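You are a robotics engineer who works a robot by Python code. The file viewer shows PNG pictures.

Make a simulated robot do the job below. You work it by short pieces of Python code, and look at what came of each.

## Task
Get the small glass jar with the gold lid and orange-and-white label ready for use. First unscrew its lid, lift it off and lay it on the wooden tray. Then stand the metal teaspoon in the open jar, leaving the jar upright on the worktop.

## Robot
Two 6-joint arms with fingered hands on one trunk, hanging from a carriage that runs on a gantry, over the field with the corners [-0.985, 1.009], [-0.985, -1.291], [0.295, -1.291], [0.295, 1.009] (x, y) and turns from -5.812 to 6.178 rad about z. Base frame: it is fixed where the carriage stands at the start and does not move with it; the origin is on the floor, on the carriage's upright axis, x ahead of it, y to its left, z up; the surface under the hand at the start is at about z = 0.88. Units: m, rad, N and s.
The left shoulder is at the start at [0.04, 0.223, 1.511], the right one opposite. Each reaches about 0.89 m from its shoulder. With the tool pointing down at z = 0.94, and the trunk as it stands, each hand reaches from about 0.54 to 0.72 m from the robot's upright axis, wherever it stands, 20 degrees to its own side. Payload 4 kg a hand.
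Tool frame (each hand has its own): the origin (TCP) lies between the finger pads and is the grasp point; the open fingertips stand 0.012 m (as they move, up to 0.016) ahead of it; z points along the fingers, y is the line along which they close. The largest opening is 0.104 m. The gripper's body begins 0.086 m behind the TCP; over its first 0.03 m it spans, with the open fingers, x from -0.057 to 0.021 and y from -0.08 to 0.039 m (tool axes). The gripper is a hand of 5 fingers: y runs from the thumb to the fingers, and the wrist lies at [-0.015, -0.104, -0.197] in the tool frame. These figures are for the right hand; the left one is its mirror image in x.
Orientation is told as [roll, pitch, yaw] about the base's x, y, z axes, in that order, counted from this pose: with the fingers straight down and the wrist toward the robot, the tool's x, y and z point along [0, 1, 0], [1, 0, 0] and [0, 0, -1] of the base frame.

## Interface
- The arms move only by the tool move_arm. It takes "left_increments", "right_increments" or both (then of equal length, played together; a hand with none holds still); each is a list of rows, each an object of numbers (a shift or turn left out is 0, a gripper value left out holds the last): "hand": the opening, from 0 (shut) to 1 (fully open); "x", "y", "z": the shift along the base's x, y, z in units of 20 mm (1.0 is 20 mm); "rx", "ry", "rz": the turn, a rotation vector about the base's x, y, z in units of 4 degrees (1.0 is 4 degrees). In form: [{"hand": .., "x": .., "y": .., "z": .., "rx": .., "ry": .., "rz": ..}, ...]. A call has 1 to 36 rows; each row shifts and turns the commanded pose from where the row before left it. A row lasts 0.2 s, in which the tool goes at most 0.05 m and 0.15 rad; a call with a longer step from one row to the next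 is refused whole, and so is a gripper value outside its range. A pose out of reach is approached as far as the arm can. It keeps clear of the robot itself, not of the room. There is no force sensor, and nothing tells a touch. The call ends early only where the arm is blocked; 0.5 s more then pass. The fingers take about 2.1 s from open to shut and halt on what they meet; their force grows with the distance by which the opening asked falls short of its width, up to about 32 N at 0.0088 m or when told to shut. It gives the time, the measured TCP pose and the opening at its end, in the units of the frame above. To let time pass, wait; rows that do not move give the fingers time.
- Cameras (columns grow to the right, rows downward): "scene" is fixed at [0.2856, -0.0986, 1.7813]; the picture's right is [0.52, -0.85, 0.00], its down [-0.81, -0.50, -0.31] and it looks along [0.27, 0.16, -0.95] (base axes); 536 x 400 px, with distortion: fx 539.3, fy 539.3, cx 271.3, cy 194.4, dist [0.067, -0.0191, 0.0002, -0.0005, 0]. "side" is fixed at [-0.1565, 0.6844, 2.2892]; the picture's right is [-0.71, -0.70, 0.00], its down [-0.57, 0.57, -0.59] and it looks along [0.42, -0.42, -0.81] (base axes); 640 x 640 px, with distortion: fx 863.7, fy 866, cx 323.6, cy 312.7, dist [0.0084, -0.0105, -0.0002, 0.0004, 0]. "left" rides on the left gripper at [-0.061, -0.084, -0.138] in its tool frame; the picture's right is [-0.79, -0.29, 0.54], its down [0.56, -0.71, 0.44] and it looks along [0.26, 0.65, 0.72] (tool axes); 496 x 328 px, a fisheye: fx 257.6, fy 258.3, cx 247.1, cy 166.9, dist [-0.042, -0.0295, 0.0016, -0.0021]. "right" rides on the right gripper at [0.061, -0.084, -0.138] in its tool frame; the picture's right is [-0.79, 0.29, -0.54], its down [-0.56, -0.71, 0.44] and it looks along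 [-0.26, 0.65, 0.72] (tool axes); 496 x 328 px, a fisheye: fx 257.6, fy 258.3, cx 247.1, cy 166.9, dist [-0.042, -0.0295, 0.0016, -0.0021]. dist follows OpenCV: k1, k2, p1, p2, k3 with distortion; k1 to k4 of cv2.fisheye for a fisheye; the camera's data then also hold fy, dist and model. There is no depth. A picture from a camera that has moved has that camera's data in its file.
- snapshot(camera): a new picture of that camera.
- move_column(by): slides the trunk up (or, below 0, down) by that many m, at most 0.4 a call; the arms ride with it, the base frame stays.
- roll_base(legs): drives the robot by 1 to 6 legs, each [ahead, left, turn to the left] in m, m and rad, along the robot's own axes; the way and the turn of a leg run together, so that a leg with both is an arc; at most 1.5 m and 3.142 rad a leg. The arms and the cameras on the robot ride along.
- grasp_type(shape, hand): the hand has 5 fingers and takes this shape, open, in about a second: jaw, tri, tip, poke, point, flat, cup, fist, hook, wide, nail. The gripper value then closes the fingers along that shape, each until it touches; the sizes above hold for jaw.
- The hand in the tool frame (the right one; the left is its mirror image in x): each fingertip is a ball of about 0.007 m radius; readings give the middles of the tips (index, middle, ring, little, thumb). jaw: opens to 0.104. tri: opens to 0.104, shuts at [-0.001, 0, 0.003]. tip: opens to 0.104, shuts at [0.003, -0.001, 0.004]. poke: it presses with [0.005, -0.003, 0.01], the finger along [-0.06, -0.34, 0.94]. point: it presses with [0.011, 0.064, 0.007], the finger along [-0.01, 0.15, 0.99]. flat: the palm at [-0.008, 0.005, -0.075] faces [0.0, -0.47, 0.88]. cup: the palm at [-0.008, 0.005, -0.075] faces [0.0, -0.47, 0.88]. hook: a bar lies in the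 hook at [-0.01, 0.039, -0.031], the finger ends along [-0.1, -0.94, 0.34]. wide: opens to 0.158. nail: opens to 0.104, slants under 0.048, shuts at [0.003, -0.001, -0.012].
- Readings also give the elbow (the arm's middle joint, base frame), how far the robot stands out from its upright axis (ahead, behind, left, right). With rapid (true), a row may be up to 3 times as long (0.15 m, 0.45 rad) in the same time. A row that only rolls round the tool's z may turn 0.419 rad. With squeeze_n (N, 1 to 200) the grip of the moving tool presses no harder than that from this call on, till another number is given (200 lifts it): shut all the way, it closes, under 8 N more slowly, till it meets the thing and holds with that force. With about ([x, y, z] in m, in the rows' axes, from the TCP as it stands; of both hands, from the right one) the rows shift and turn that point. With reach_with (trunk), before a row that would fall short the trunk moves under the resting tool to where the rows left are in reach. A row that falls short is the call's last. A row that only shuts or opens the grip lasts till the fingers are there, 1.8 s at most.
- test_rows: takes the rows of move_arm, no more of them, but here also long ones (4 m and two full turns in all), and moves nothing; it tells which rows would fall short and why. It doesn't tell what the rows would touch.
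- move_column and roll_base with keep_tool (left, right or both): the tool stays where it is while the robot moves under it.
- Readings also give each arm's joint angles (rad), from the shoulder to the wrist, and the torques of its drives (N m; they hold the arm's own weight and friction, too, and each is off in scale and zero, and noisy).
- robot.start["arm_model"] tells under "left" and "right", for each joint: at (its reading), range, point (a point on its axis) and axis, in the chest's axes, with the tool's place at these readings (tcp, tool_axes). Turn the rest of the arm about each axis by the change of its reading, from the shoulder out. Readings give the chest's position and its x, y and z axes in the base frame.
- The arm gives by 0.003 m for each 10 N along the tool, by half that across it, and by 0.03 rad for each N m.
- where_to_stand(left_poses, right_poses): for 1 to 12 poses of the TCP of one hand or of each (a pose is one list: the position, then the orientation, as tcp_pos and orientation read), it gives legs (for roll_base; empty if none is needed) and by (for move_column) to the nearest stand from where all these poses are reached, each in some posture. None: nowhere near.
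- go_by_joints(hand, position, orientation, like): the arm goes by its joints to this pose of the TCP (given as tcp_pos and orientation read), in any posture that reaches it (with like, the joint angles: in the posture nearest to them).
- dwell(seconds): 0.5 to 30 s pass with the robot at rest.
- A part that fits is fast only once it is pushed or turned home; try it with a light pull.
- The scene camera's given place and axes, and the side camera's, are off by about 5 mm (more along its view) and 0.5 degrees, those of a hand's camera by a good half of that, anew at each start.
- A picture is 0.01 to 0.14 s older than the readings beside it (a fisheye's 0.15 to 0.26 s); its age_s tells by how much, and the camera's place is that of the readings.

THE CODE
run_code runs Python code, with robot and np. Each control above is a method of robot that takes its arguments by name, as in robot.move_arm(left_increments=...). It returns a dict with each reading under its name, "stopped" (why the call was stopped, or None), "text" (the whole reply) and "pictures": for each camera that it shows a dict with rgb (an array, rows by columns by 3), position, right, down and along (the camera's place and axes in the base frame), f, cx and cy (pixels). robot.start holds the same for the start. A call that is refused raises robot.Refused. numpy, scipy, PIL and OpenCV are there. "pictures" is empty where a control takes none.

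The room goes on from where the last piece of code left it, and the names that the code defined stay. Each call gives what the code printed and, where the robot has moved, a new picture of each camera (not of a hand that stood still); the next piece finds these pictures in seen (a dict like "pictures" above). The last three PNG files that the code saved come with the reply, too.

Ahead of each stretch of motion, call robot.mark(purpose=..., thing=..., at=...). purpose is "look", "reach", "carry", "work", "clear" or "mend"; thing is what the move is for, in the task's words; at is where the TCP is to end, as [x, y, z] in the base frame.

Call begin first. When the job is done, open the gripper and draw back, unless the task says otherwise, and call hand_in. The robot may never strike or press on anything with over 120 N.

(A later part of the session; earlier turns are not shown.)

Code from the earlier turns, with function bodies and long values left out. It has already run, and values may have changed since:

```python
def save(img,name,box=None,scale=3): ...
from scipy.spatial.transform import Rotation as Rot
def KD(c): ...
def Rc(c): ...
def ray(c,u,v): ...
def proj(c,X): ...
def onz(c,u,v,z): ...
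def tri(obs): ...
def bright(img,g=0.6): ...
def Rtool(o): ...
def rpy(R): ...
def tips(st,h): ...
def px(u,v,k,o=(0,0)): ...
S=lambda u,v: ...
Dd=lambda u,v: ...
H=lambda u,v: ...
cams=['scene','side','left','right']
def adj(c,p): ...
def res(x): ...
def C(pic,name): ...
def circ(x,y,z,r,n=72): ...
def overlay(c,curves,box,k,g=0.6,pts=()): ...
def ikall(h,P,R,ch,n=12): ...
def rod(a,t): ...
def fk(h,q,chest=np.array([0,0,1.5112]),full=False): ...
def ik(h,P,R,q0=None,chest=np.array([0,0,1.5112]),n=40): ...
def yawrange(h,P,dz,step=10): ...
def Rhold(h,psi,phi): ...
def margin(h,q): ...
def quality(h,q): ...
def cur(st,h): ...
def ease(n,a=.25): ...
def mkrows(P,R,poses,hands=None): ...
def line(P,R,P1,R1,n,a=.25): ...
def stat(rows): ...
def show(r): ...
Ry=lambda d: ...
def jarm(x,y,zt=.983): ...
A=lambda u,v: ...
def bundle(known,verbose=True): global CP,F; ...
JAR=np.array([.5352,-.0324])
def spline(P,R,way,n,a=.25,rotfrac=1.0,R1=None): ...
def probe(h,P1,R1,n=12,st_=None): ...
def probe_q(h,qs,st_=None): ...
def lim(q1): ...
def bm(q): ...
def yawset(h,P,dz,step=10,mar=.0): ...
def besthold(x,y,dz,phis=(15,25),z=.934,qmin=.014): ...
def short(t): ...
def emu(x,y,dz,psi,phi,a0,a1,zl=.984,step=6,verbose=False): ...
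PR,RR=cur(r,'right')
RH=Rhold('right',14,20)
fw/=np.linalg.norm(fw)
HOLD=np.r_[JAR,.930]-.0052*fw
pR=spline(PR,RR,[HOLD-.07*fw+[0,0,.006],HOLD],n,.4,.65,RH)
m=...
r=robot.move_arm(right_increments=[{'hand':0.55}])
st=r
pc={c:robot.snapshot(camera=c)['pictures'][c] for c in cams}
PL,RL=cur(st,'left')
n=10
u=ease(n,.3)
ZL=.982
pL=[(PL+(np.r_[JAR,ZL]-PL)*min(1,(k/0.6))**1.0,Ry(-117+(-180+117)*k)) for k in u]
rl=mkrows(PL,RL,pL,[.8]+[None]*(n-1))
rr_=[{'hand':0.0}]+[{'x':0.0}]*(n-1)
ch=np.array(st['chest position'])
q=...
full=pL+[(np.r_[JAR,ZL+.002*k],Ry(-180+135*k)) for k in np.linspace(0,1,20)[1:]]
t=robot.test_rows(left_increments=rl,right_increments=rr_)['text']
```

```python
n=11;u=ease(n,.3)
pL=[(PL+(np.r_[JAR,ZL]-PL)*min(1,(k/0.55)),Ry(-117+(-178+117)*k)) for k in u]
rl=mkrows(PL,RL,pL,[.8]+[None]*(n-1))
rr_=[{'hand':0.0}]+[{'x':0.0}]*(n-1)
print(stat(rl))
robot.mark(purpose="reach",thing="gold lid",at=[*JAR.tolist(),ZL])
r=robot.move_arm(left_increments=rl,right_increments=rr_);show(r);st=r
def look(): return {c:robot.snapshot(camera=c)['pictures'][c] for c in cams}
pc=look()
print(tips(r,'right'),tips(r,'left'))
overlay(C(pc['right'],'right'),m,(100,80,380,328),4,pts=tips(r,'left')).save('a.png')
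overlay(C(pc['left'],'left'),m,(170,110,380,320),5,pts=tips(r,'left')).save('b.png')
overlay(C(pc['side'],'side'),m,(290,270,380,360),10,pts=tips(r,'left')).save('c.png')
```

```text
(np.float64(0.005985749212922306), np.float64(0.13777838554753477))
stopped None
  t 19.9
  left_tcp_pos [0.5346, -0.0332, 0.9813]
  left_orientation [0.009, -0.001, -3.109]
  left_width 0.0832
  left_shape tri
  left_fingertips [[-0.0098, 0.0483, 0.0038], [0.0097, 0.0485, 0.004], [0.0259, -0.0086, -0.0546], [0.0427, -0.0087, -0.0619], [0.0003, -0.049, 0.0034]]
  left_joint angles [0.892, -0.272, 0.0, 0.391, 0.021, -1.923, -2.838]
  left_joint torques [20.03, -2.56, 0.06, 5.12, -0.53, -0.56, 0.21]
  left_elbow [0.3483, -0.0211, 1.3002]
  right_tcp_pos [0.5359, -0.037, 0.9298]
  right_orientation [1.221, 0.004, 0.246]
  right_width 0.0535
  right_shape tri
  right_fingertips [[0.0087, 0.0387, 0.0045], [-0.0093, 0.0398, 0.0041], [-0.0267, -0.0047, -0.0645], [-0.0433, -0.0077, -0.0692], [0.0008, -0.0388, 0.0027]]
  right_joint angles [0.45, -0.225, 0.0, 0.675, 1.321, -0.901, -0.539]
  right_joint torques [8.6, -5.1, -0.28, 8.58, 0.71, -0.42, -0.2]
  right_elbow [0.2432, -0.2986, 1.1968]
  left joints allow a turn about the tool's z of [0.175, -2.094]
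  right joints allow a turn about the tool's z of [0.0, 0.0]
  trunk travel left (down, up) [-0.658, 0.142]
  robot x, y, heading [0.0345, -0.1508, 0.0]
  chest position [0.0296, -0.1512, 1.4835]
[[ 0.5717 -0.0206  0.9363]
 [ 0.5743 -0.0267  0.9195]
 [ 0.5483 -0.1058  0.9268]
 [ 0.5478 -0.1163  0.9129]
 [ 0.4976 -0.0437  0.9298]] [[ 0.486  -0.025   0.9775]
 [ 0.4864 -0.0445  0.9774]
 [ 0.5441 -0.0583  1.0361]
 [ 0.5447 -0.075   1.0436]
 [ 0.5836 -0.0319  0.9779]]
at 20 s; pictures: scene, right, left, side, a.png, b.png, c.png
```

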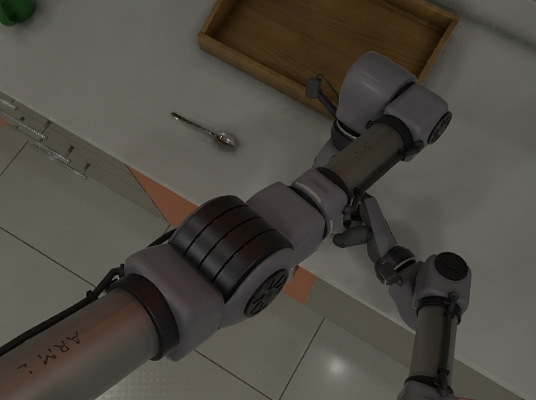

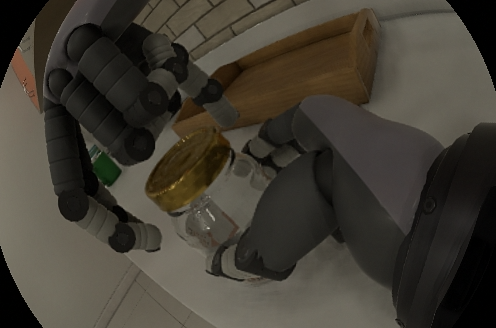

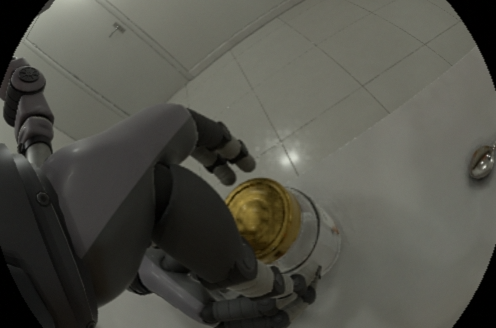

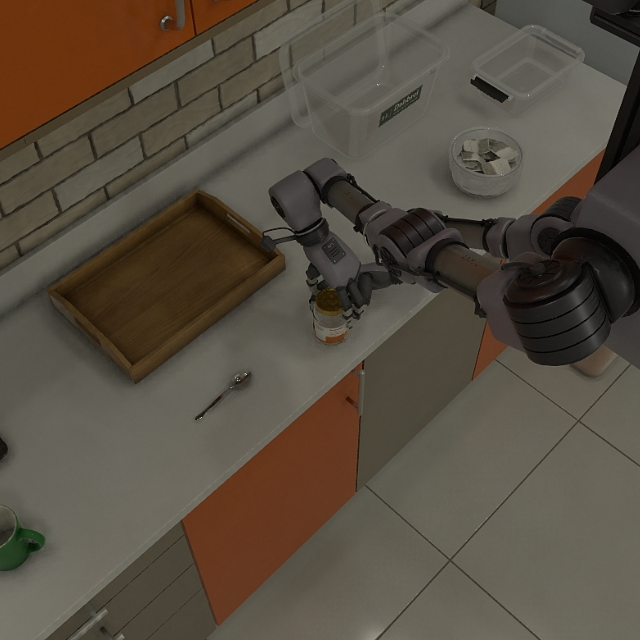

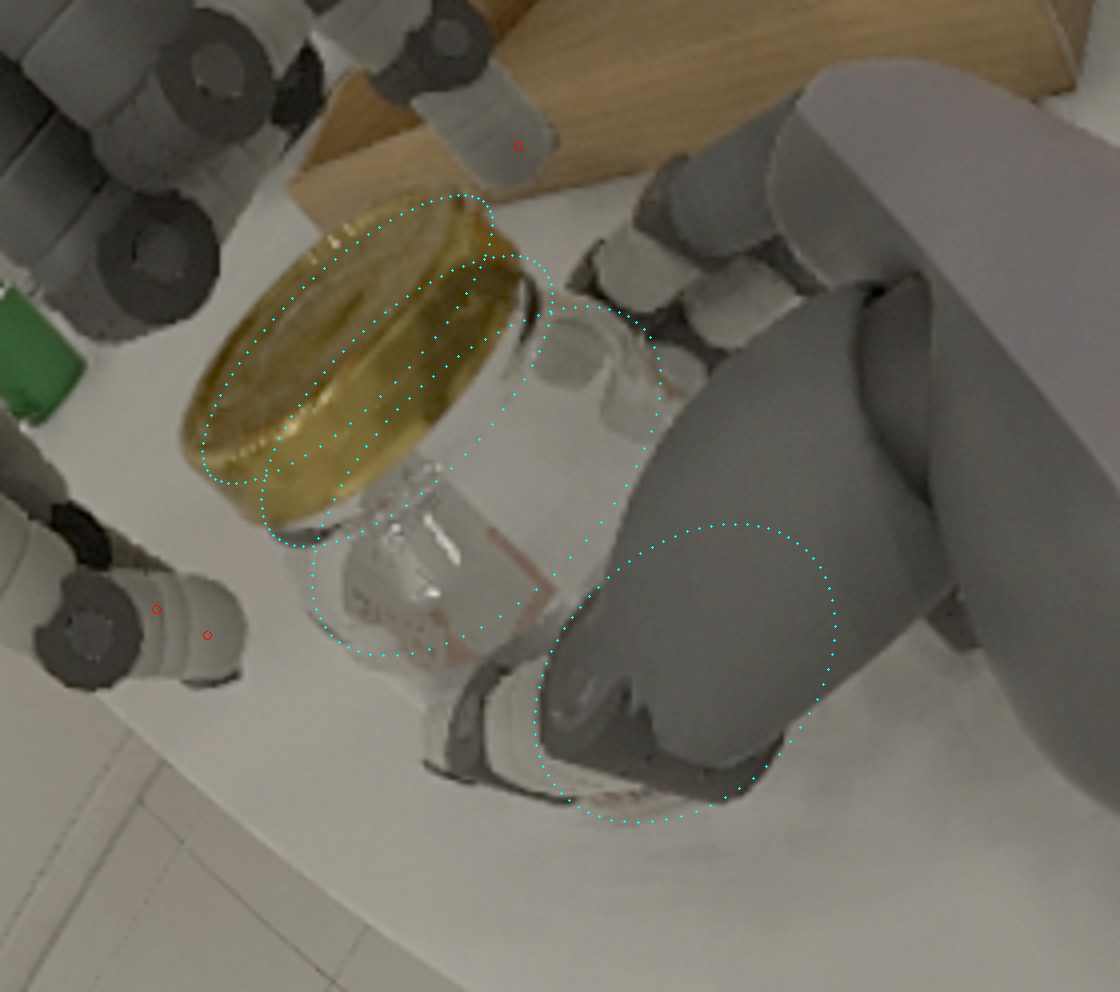

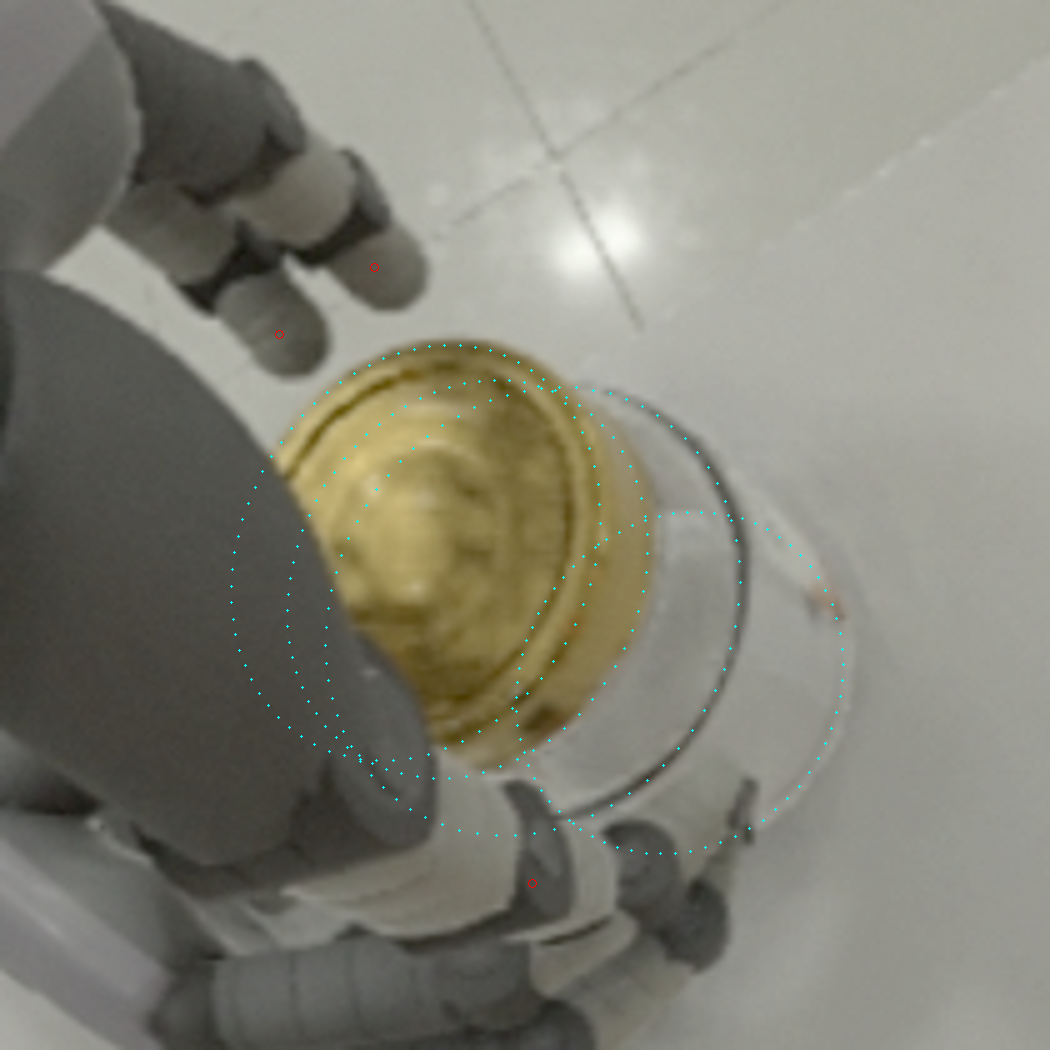

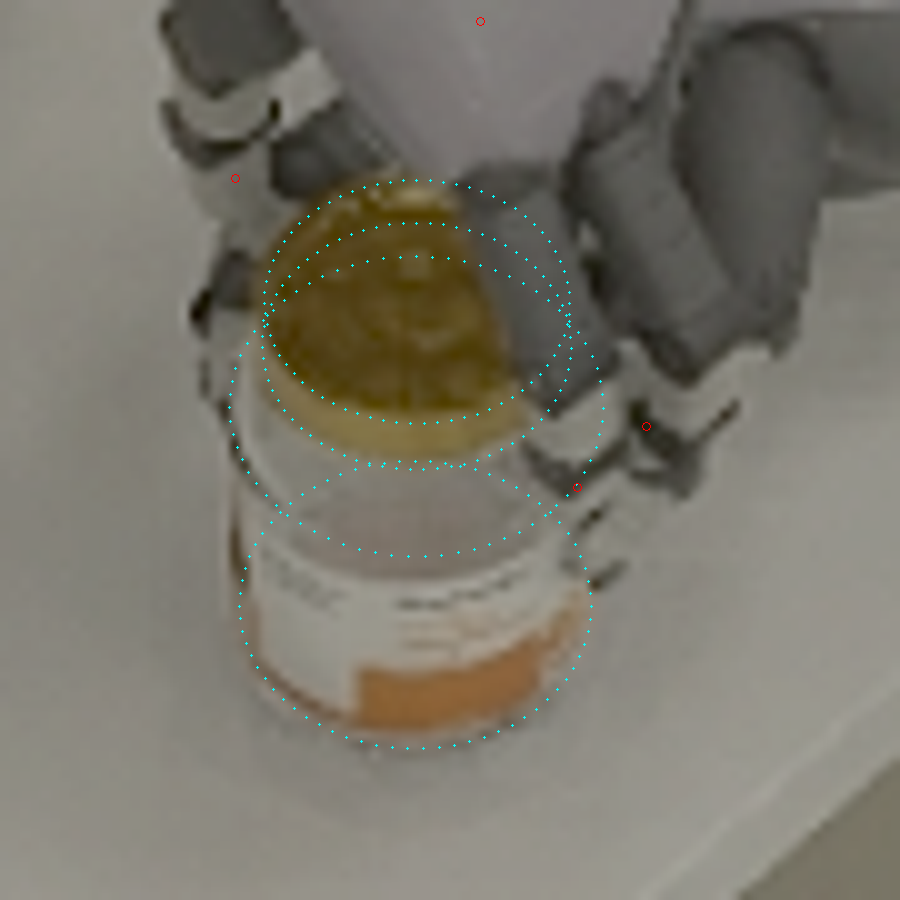

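```python
robot.mark(purpose="reach",thing="gold lid",at=[*JAR.tolist(),.983])
r=robot.move_arm(left_increments=[{'x':.025,'y':.035,'z':.075,'hand':0.0},{'hand':0.0},{'x':0.0},{'x':0.0},{'x':0.0}]);show(r);st=r
pc=look();p_grip=pc
print(tips(r,'right'),tips(r,'left'))
m=jarm(*JAR,.986)
overlay(C(pc['right'],'right'),m,(100,80,300,290),5,pts=tips(r,'left')).save('a.png')
overlay(C(pc['left'],'left'),m,(170,110,380,320),5,pts=tips(r,'left')).save('b.png')
```

```text
stopped None
  t 21.4
  left_tcp_pos [0.5346, -0.0318, 0.9818]
  left_orientation [0.009, -0.001, -3.107]
  left_width 0.0584
  left_shape tri
  left_fingertips [[-0.0081, 0.0348, 0.0033], [0.0102, 0.0334, 0.0043], [0.0259, -0.0086, -0.0546], [0.0427, -0.0087, -0.0619], [-0.0006, -0.0381, 0.0028]]
  left_joint angles [0.883, -0.272, 0.0, 0.414, 0.019, -1.937, -2.838]
  left_joint torques [20.24, -3.11, -0.06, 5.05, -0.68, -0.42, 0.14]
  left_elbow [0.3453, -0.0255, 1.2953]
  right_tcp_pos [0.5361, -0.037, 0.9298]
  right_orientation [1.219, 0.004, 0.246]
  right_width 0.0535
  right_shape tri
  right_fingertips [[0.0087, 0.0387, 0.0045], [-0.0093, 0.0398, 0.0041], [-0.0267, -0.0047, -0.0645], [-0.0433, -0.0077, -0.0692], [0.0008, -0.0388, 0.0027]]
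  right_joint angles [0.452, -0.225, 0.0, 0.674, 1.321, -0.901, -0.539]
  right_joint torques [8.29, -5.51, 0.11, 8.3, 0.67, -0.52, -0.26]
  right_elbow [0.2432, -0.2986, 1.1968]
  left joints allow a turn about the tool's z of [0.175, -2.269]
  trunk travel left (down, up) [-0.658, 0.142]
  robot x, y, heading [0.0345, -0.1508, 0.0]
  chest position [0.0296, -0.1512, 1.4835]
[[ 0.5719 -0.0206  0.9363]
 [ 0.5745 -0.0267  0.9195]
 [ 0.5485 -0.1058  0.927 ]
 [ 0.548  -0.1164  0.913 ]
 [ 0.4978 -0.0437  0.9298]] [[ 0.4995 -0.0249  0.9785]
 [ 0.5016 -0.0432  0.9776]
 [ 0.5441 -0.0569  1.0366]
 [ 0.5448 -0.0736  1.0441]
 [ 0.5727 -0.0299  0.979 ]]
at 21 s; pictures: scene, left, side, a.png, b.png
```

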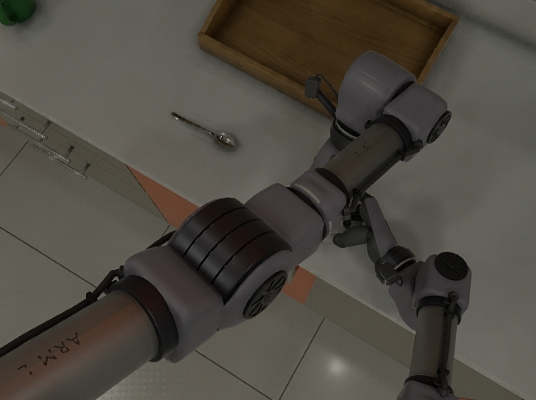

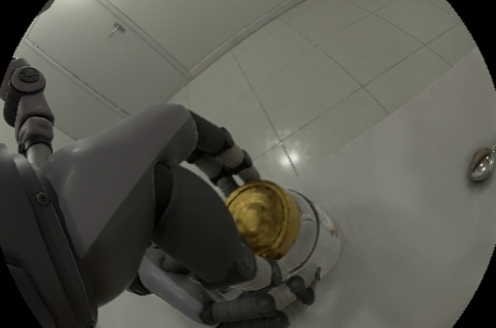

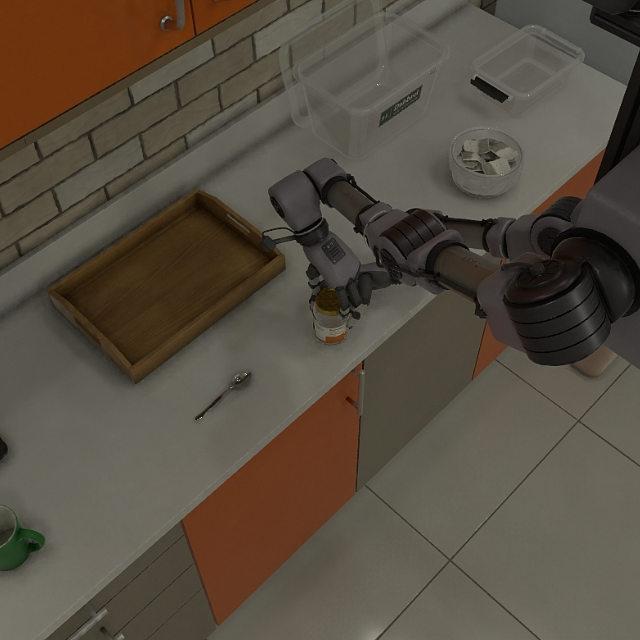

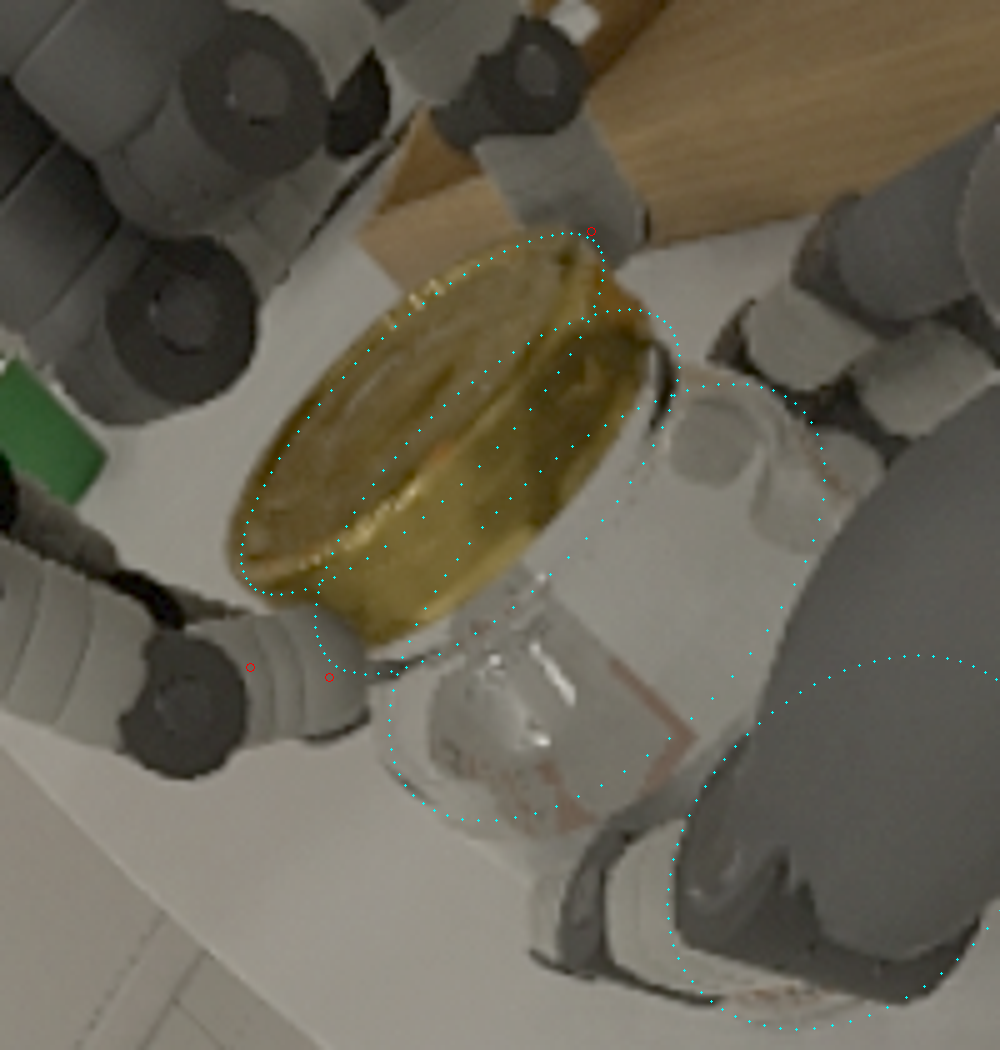

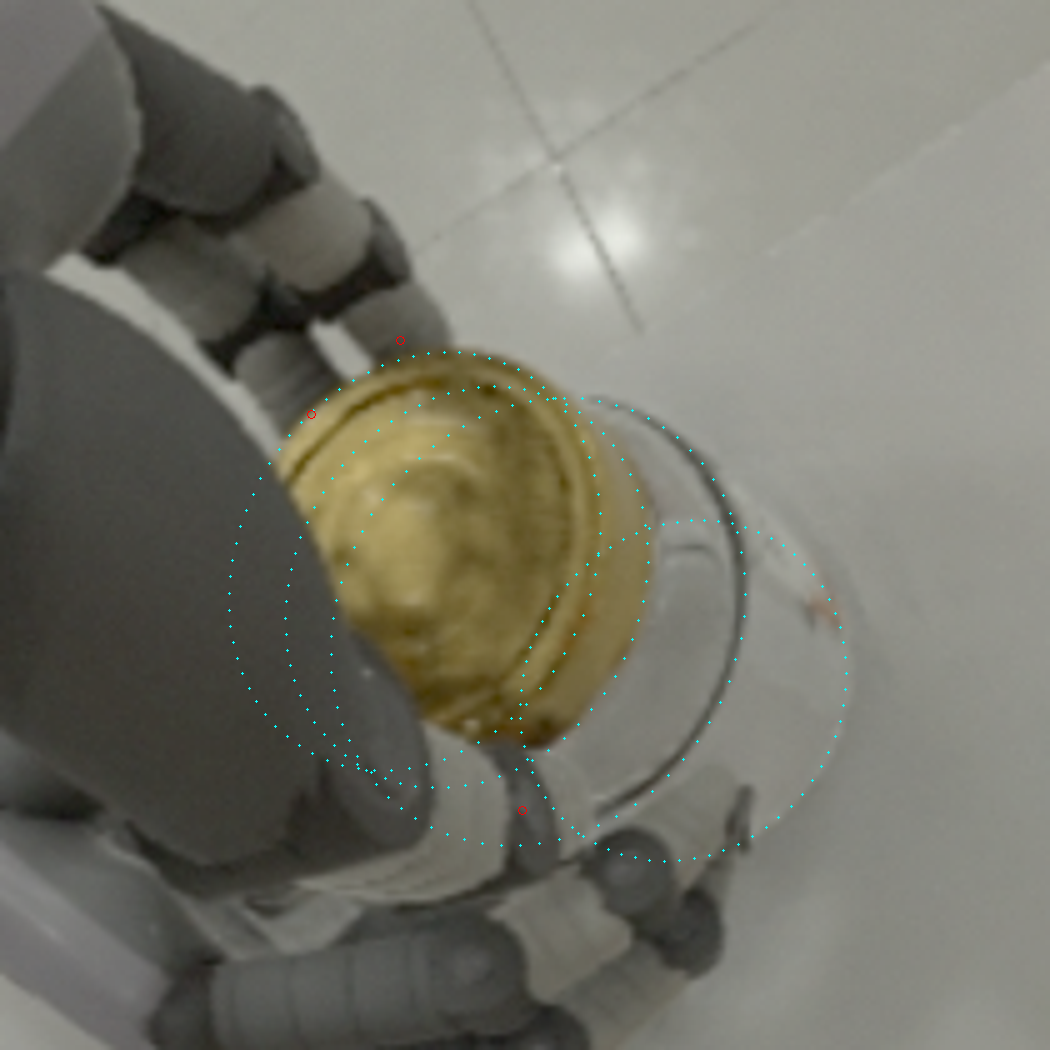

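```python
def center3(st):
    t=np.array(st['left_fingertips'])[[0,1,4],:2]
    A_=2*(t[1:]-t[0]);b=(t[1:]**2).sum(1)-(t[0]**2).sum();return np.linalg.solve(A_,b)
print(center3(st))
def turn(P,R,c,deg,rise,n,a=.2):
    out=[]
    for k in ease(n,a):
        Q=Rot.from_euler('z',deg*k,degrees=True).as_matrix()
        out.append((c+Q@(P-c)+[0,0,rise*k],Q@R))
    return out
PL,RL=cur(st,'left')
c=PL+RL@np.r_[center3(st)*.65,0]
pL=turn(PL,RL,c,126,.0015,19)
rl=mkrows(PL,RL,pL);print(stat(rl),c)
t=robot.test_rows(left_increments=rl)['text'];print(short(t))
if 'every row' in t:
    robot.mark(purpose="work",thing="unscrew the gold lid",at=pL[-1][0].round(4).tolist())
    r=robot.move_arm(left_increments=rl);show(r);st=r
    pc=look();p_s1=pc
    print(center3(r),tips(r,'left'))
    overlay(C(pc['right'],'right'),m,(100,80,300,290),5,pts=tips(r,'left')).save('a.png')
    overlay(C(pc['left'],'left'),m,(170,110,380,320),5,pts=tips(r,'left')).save('b.png')
    overlay(C(pc['side'],'side'),m,(290,270,380,360),10).save('c.png')
```

```text
[-0.0017 -0.0014]
(np.float64(0.00022536565843091536), np.float64(0.14457818831330468)) [ 0.5355 -0.0307  0.9818]
every row is in reach
stopped None
  t 25.5
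  left_tcp_pos [0.5369, -0.0301, 0.9835]
  left_orientation [0.002, -0.001, -0.91]
  left_width 0.0434
  left_shape tri
  left_fingertips [[-0.0075, 0.0317, 0.0038], [0.0095, 0.0306, 0.0038], [0.0271, -0.0042, -0.066], [0.0427, -0.0069, -0.0694], [-0.0006, -0.035, 0.003]]
  left_joint angles [0.209, -0.182, 0.0, 1.621, 0.321, -1.421, -0.89]
  left_joint torques [12.25, -1.7, -0.08, 7.02, -0.51, 0.57, 0.14]
  left_elbow [0.17, 0.012, 1.1599]
  right_tcp_pos [0.5356, -0.0366, 0.9298]
  right_orientation [1.219, 0.002, 0.248]
  right_width 0.0528
  right_shape tri
  right_fingertips [[0.0087, 0.0387, 0.0045], [-0.0093, 0.0398, 0.0041], [-0.0267, -0.0047, -0.0645], [-0.0433, -0.0077, -0.0692], [0.0018, -0.0394, 0.0032]]
  right_joint angles [0.452, -0.225, 0.0, 0.672, 1.323, -0.901, -0.543]
  right_joint torques [8.79, -4.58, 0.24, 8.96, 0.72, -0.1, -0.11]
  right_elbow [0.2421, -0.2986, 1.1955]
  left joints allow a turn about the tool's z of [2.443, 0.0]
  trunk travel left (down, up) [-0.658, 0.142]
  robot x, y, heading [0.0345, -0.1508, 0.0]
  chest position [0.0296, -0.1512, 1.4835]
[-0.0011 -0.0013] [[ 0.5504 -0.0597  0.9797]
 [ 0.5632 -0.0484  0.9797]
 [ 0.5556 -0.0102  1.0495]
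 [ 0.5662  0.0015  1.053 ]
 [ 0.515  -0.0028  0.9805]]
at 25 s; pictures: scene, left, side, a.png, b.png, c.png
```

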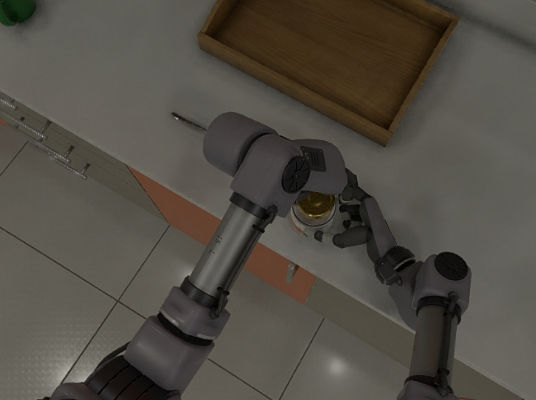

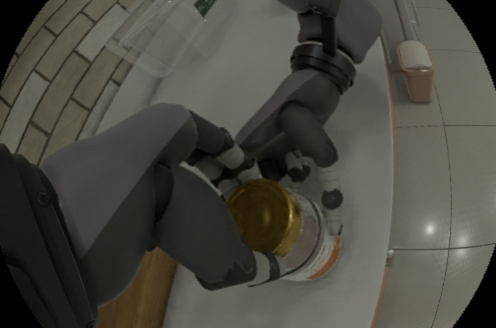

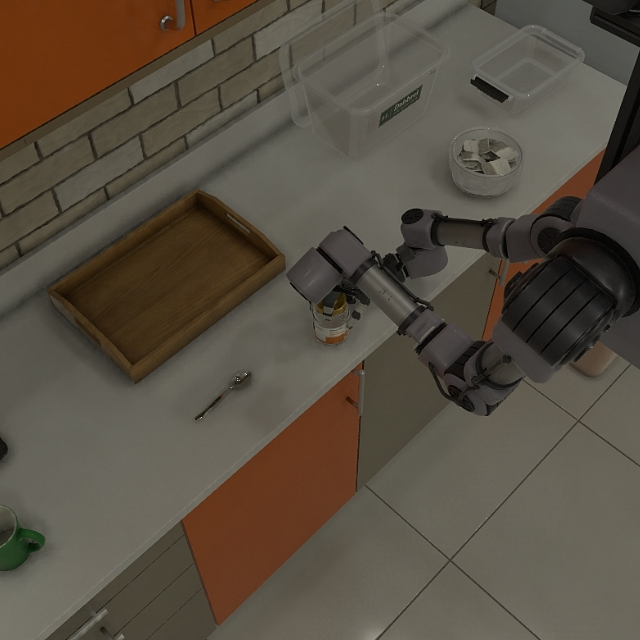

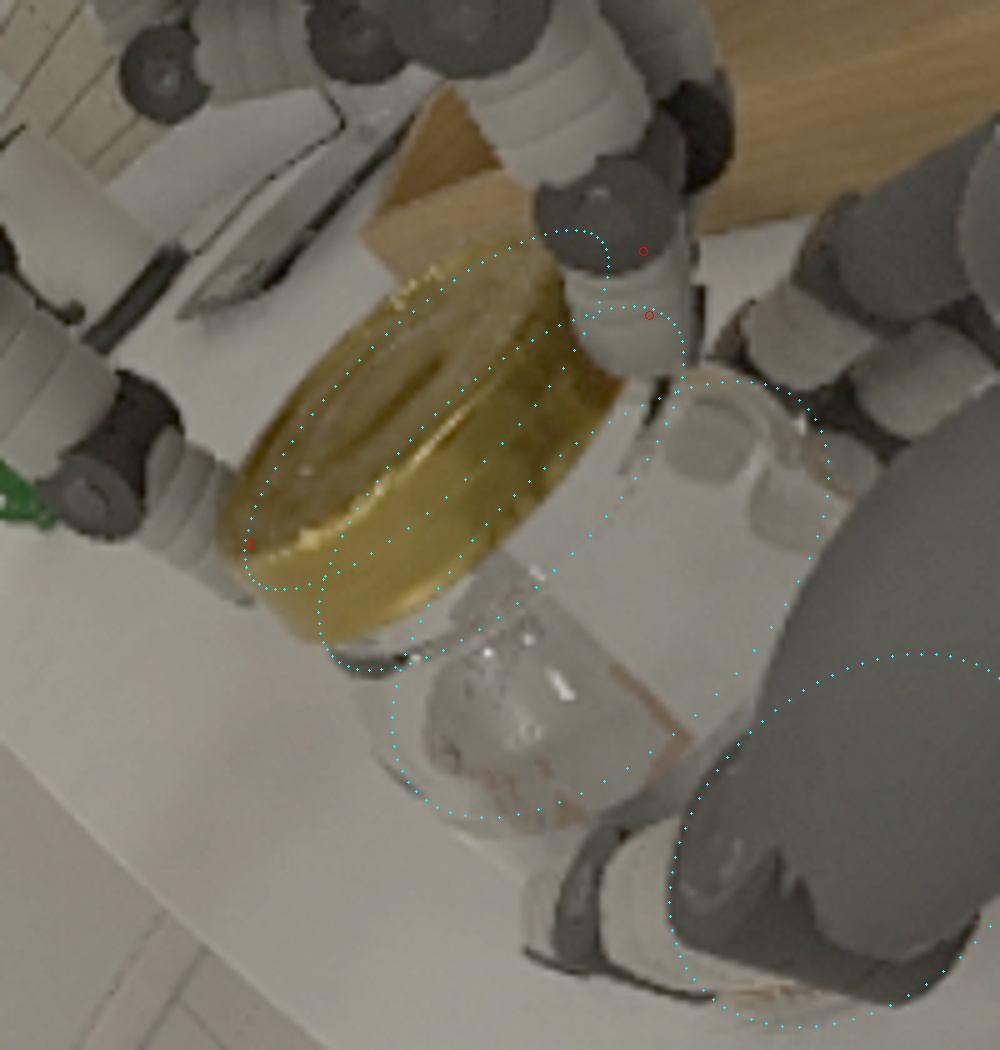

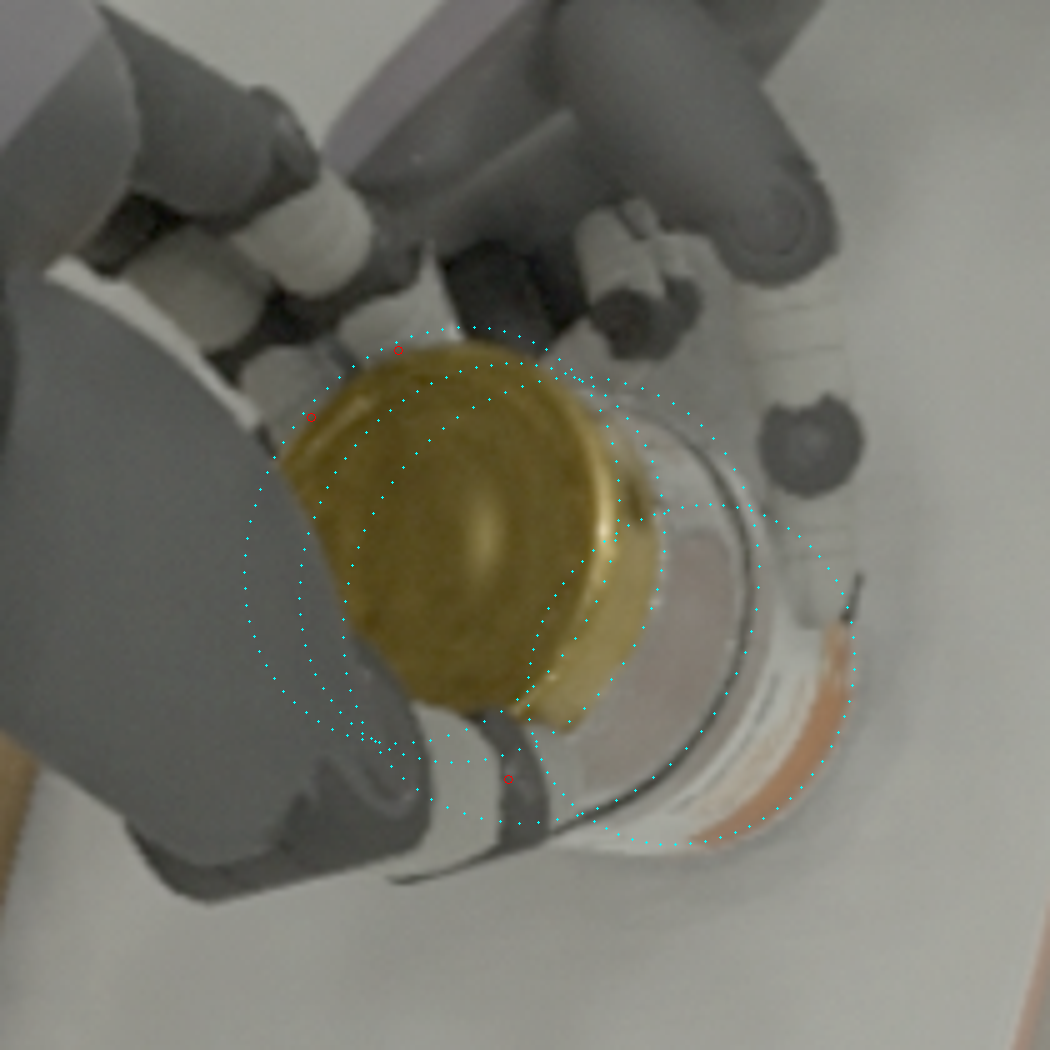

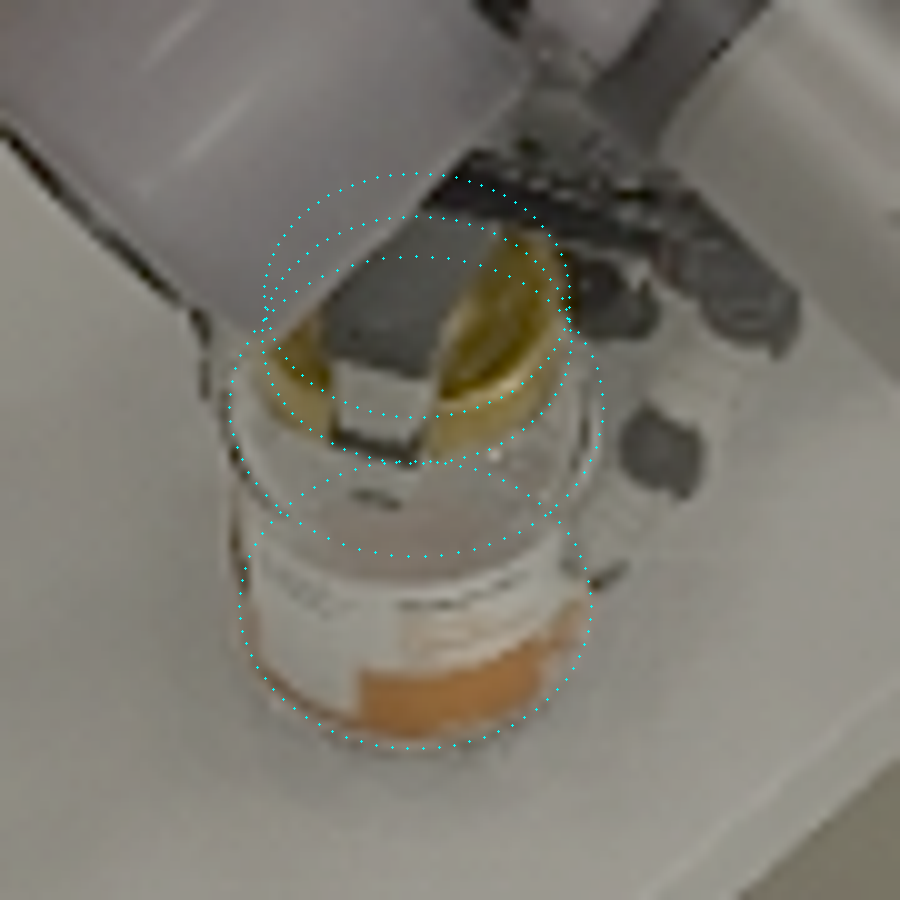

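```python
def regrip_and_turn(st,deg=126,rise=.0015):
    PL,RL=cur(st,'left')
    c=PL+RL@np.r_[center3(st)*.8,0]
    back=turn(PL,RL,c,-deg,0,17,.12)
    rows=[{'hand':.76}]+mkrows(PL,RL,back)+[{'hand':0.0}]
    return rows,back,c
rows,back,c=regrip_and_turn(st);print(stat(rows),c)
t=robot.test_rows(left_increments=rows)['text'];print(short(t))
if 'every row' in t:
    robot.mark(purpose="work",thing="unscrew the gold lid: fresh grip for the next stroke",at=back[-1][0].round(4).tolist())
    r=robot.move_arm(left_increments=rows);show(r);st=r
    pc=look();p_g2=pc
    print(center3(r),tips(r,'left'))
    overlay(C(pc['right'],'right'),m,(100,80,300,290),5,pts=tips(r,'left')).save('a.png')
```

```text
(np.float64(0.0002044405047929593), np.float64(0.14699162960296244)) [ 0.5355 -0.0298  0.9835]
every row is in reach
stopped None
  t 31.9
  left_tcp_pos [0.536, -0.0296, 0.9836]
  left_orientation [0.006, -0.002, -3.106]
  left_width 0.0522
  left_shape tri
  left_fingertips [[-0.0089, 0.0338, 0.0042], [0.0102, 0.0325, 0.0038], [0.026, -0.0073, -0.0585], [0.0429, -0.0098, -0.0638], [-0.0002, -0.0336, 0.003]]
  left_joint angles [0.894, -0.271, 0.0, 0.396, 0.019, -1.93, -2.834]
  left_joint torques [19.7, -2.82, 0.14, 4.61, -0.45, -0.93, 0.15]
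  left_elbow [0.3476, -0.0213, 1.3012]
  right_tcp_pos [0.5359, -0.037, 0.9298]
  right_orientation [1.219, 0.002, 0.246]
  right_width 0.0526
  right_shape tri
  right_fingertips [[0.0087, 0.0387, 0.0045], [-0.0093, 0.0398, 0.0041], [-0.0267, -0.0047, -0.0645], [-0.0433, -0.0077, -0.0692], [0.0007, -0.0389, 0.0027]]
  right_joint angles [0.45, -0.223, 0.0, 0.675, 1.323, -0.901, -0.541]
  right_joint torques [9.07, -6.01, 0.29, 8.85, 0.79, -0.09, -0.18]
  right_elbow [0.2438, -0.2981, 1.1938]
  left joints allow a turn about the tool's z of [0.175, -2.269]
  trunk travel left (down, up) [-0.658, 0.142]
  robot x, y, heading [0.0345, -0.1508, 0.0]
  chest position [0.0297, -0.1512, 1.4835]
[-0.0016  0.0005] [[ 0.5019 -0.0219  0.9794]
 [ 0.5039 -0.041   0.9799]
 [ 0.5443 -0.055   1.0422]
 [ 0.5474 -0.0717  1.0476]
 [ 0.5696 -0.0282  0.9805]]
at 32 s; pictures: scene, left, side, a.png
```

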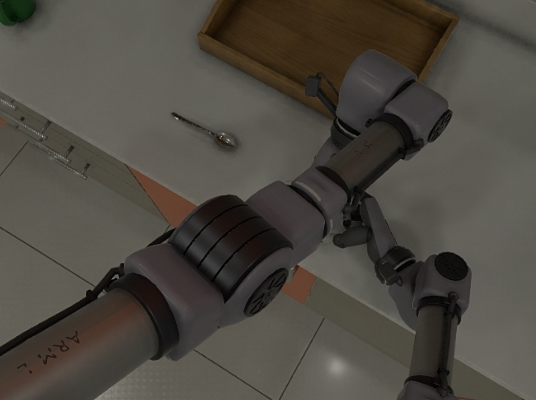

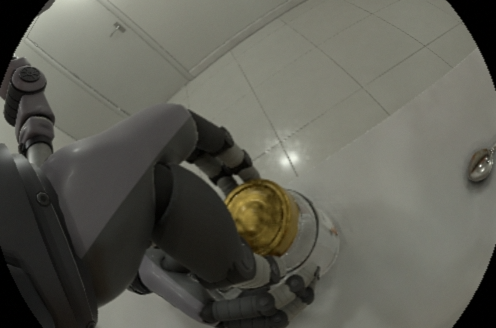

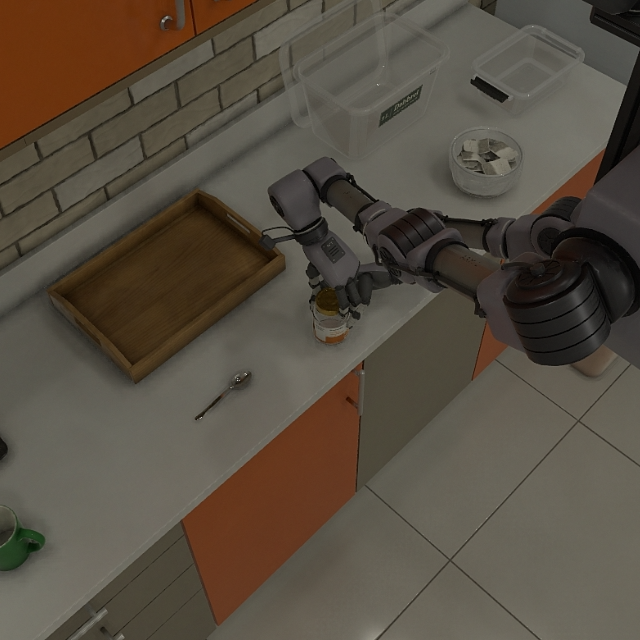

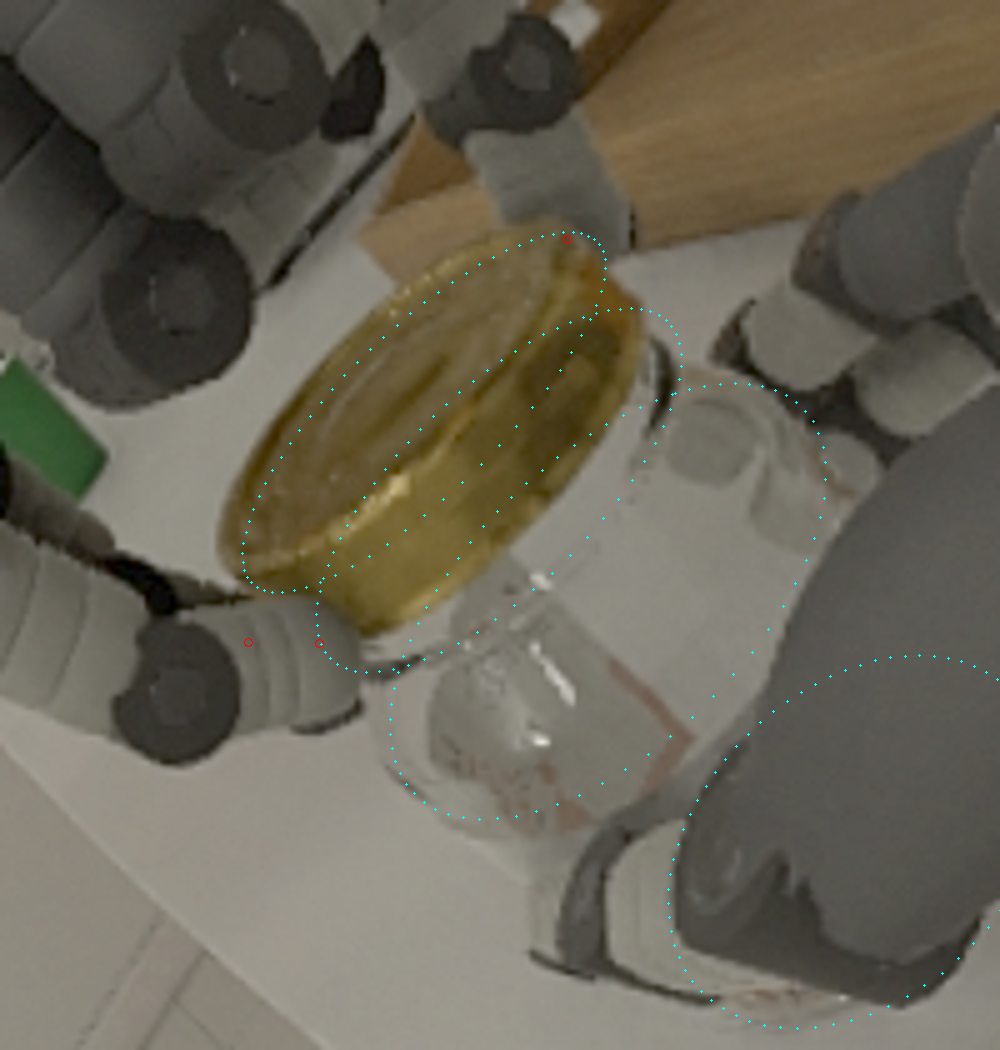

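```python
def stroke(st,deg=126,rise=.004,n=18):
    PL,RL=cur(st,'left')
    c=PL+RL@np.r_[center3(st)*.6,0]
    out=[]
    for k in ease(n,.15):
        Q=Rot.from_euler('z',deg*k,degrees=True).as_matrix()
        out.append((c+Q@(PL-c)+[0,0,.0015*k+(rise-.0015)*k**3],Q@RL))
    return mkrows(PL,RL,out),out
rl,pL=stroke(st);print(stat(rl))
t=robot.test_rows(left_increments=rl)['text'];print(short(t))
def views(r):
    pc=look()
    overlay(C(pc['right'],'right'),m,(100,80,300,290),5,pts=tips(r,'left')).save('a.png')
    overlay(C(pc['left'],'left'),m,(170,110,380,320),5,pts=tips(r,'left')).save('b.png')
    overlay(C(pc['side'],'side'),m,(290,270,380,360),10).save('c.png')
    return pc
if 'every row' in t:
    robot.mark(purpose="work",thing="unscrew the gold lid",at=pL[-1][0].round(4).tolist())
    r=robot.move_arm(left_increments=rl);show(r);st=r
    p_s2=views(r);print(center3(r),pL[-1][0])
```

```text
(np.float64(0.0004929146782152059), np.float64(0.14342068595338203))
every row is in reach
stopped None
  t 35.9
  left_tcp_pos [0.5344, -0.0291, 0.9855]
  left_orientation [0.004, 0.0, -0.905]
  left_width 0.0453
  left_shape tri
  left_fingertips [[-0.0089, 0.0338, 0.0042], [0.0102, 0.0325, 0.0038], [0.0267, -0.0045, -0.0651], [0.043, -0.0069, -0.0701], [-0.0002, -0.0336, 0.003]]
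  left_joint angles [0.204, -0.183, 0.0, 1.637, 0.316, -1.429, -0.885]
  left_joint torques [13.85, -2.75, 0.07, 8.32, -0.23, 0.72, 0.21]
  left_elbow [0.1678, 0.0095, 1.1599]
  right_tcp_pos [0.5356, -0.0368, 0.9301]
  right_orientation [1.219, 0.002, 0.248]
  right_width 0.0523
  right_shape tri
  right_fingertips [[0.0087, 0.0387, 0.0045], [-0.0099, 0.0384, 0.004], [-0.0267, -0.0047, -0.0645], [-0.0433, -0.0077, -0.0692], [0.0007, -0.0389, 0.0026]]
  right_joint angles [0.452, -0.225, 0.0, 0.674, 1.323, -0.902, -0.541]
  right_joint torques [8.62, -4.55, -0.07, 7.23, 0.56, 0.01, -0.26]
  right_elbow [0.2445, -0.2967, 1.1995]
  left joints allow a turn about the tool's z of [2.269, 0.0]
  trunk travel left (down, up) [-0.658, 0.142]
  robot x, y, heading [0.0345, -0.1508, 0.0]
  chest position [0.0295, -0.1512, 1.4835]
[-0.0016  0.0005] [ 0.5362 -0.0279  0.9876]
at 36 s; pictures: scene, left, side, a.png, b.png, c.png
```

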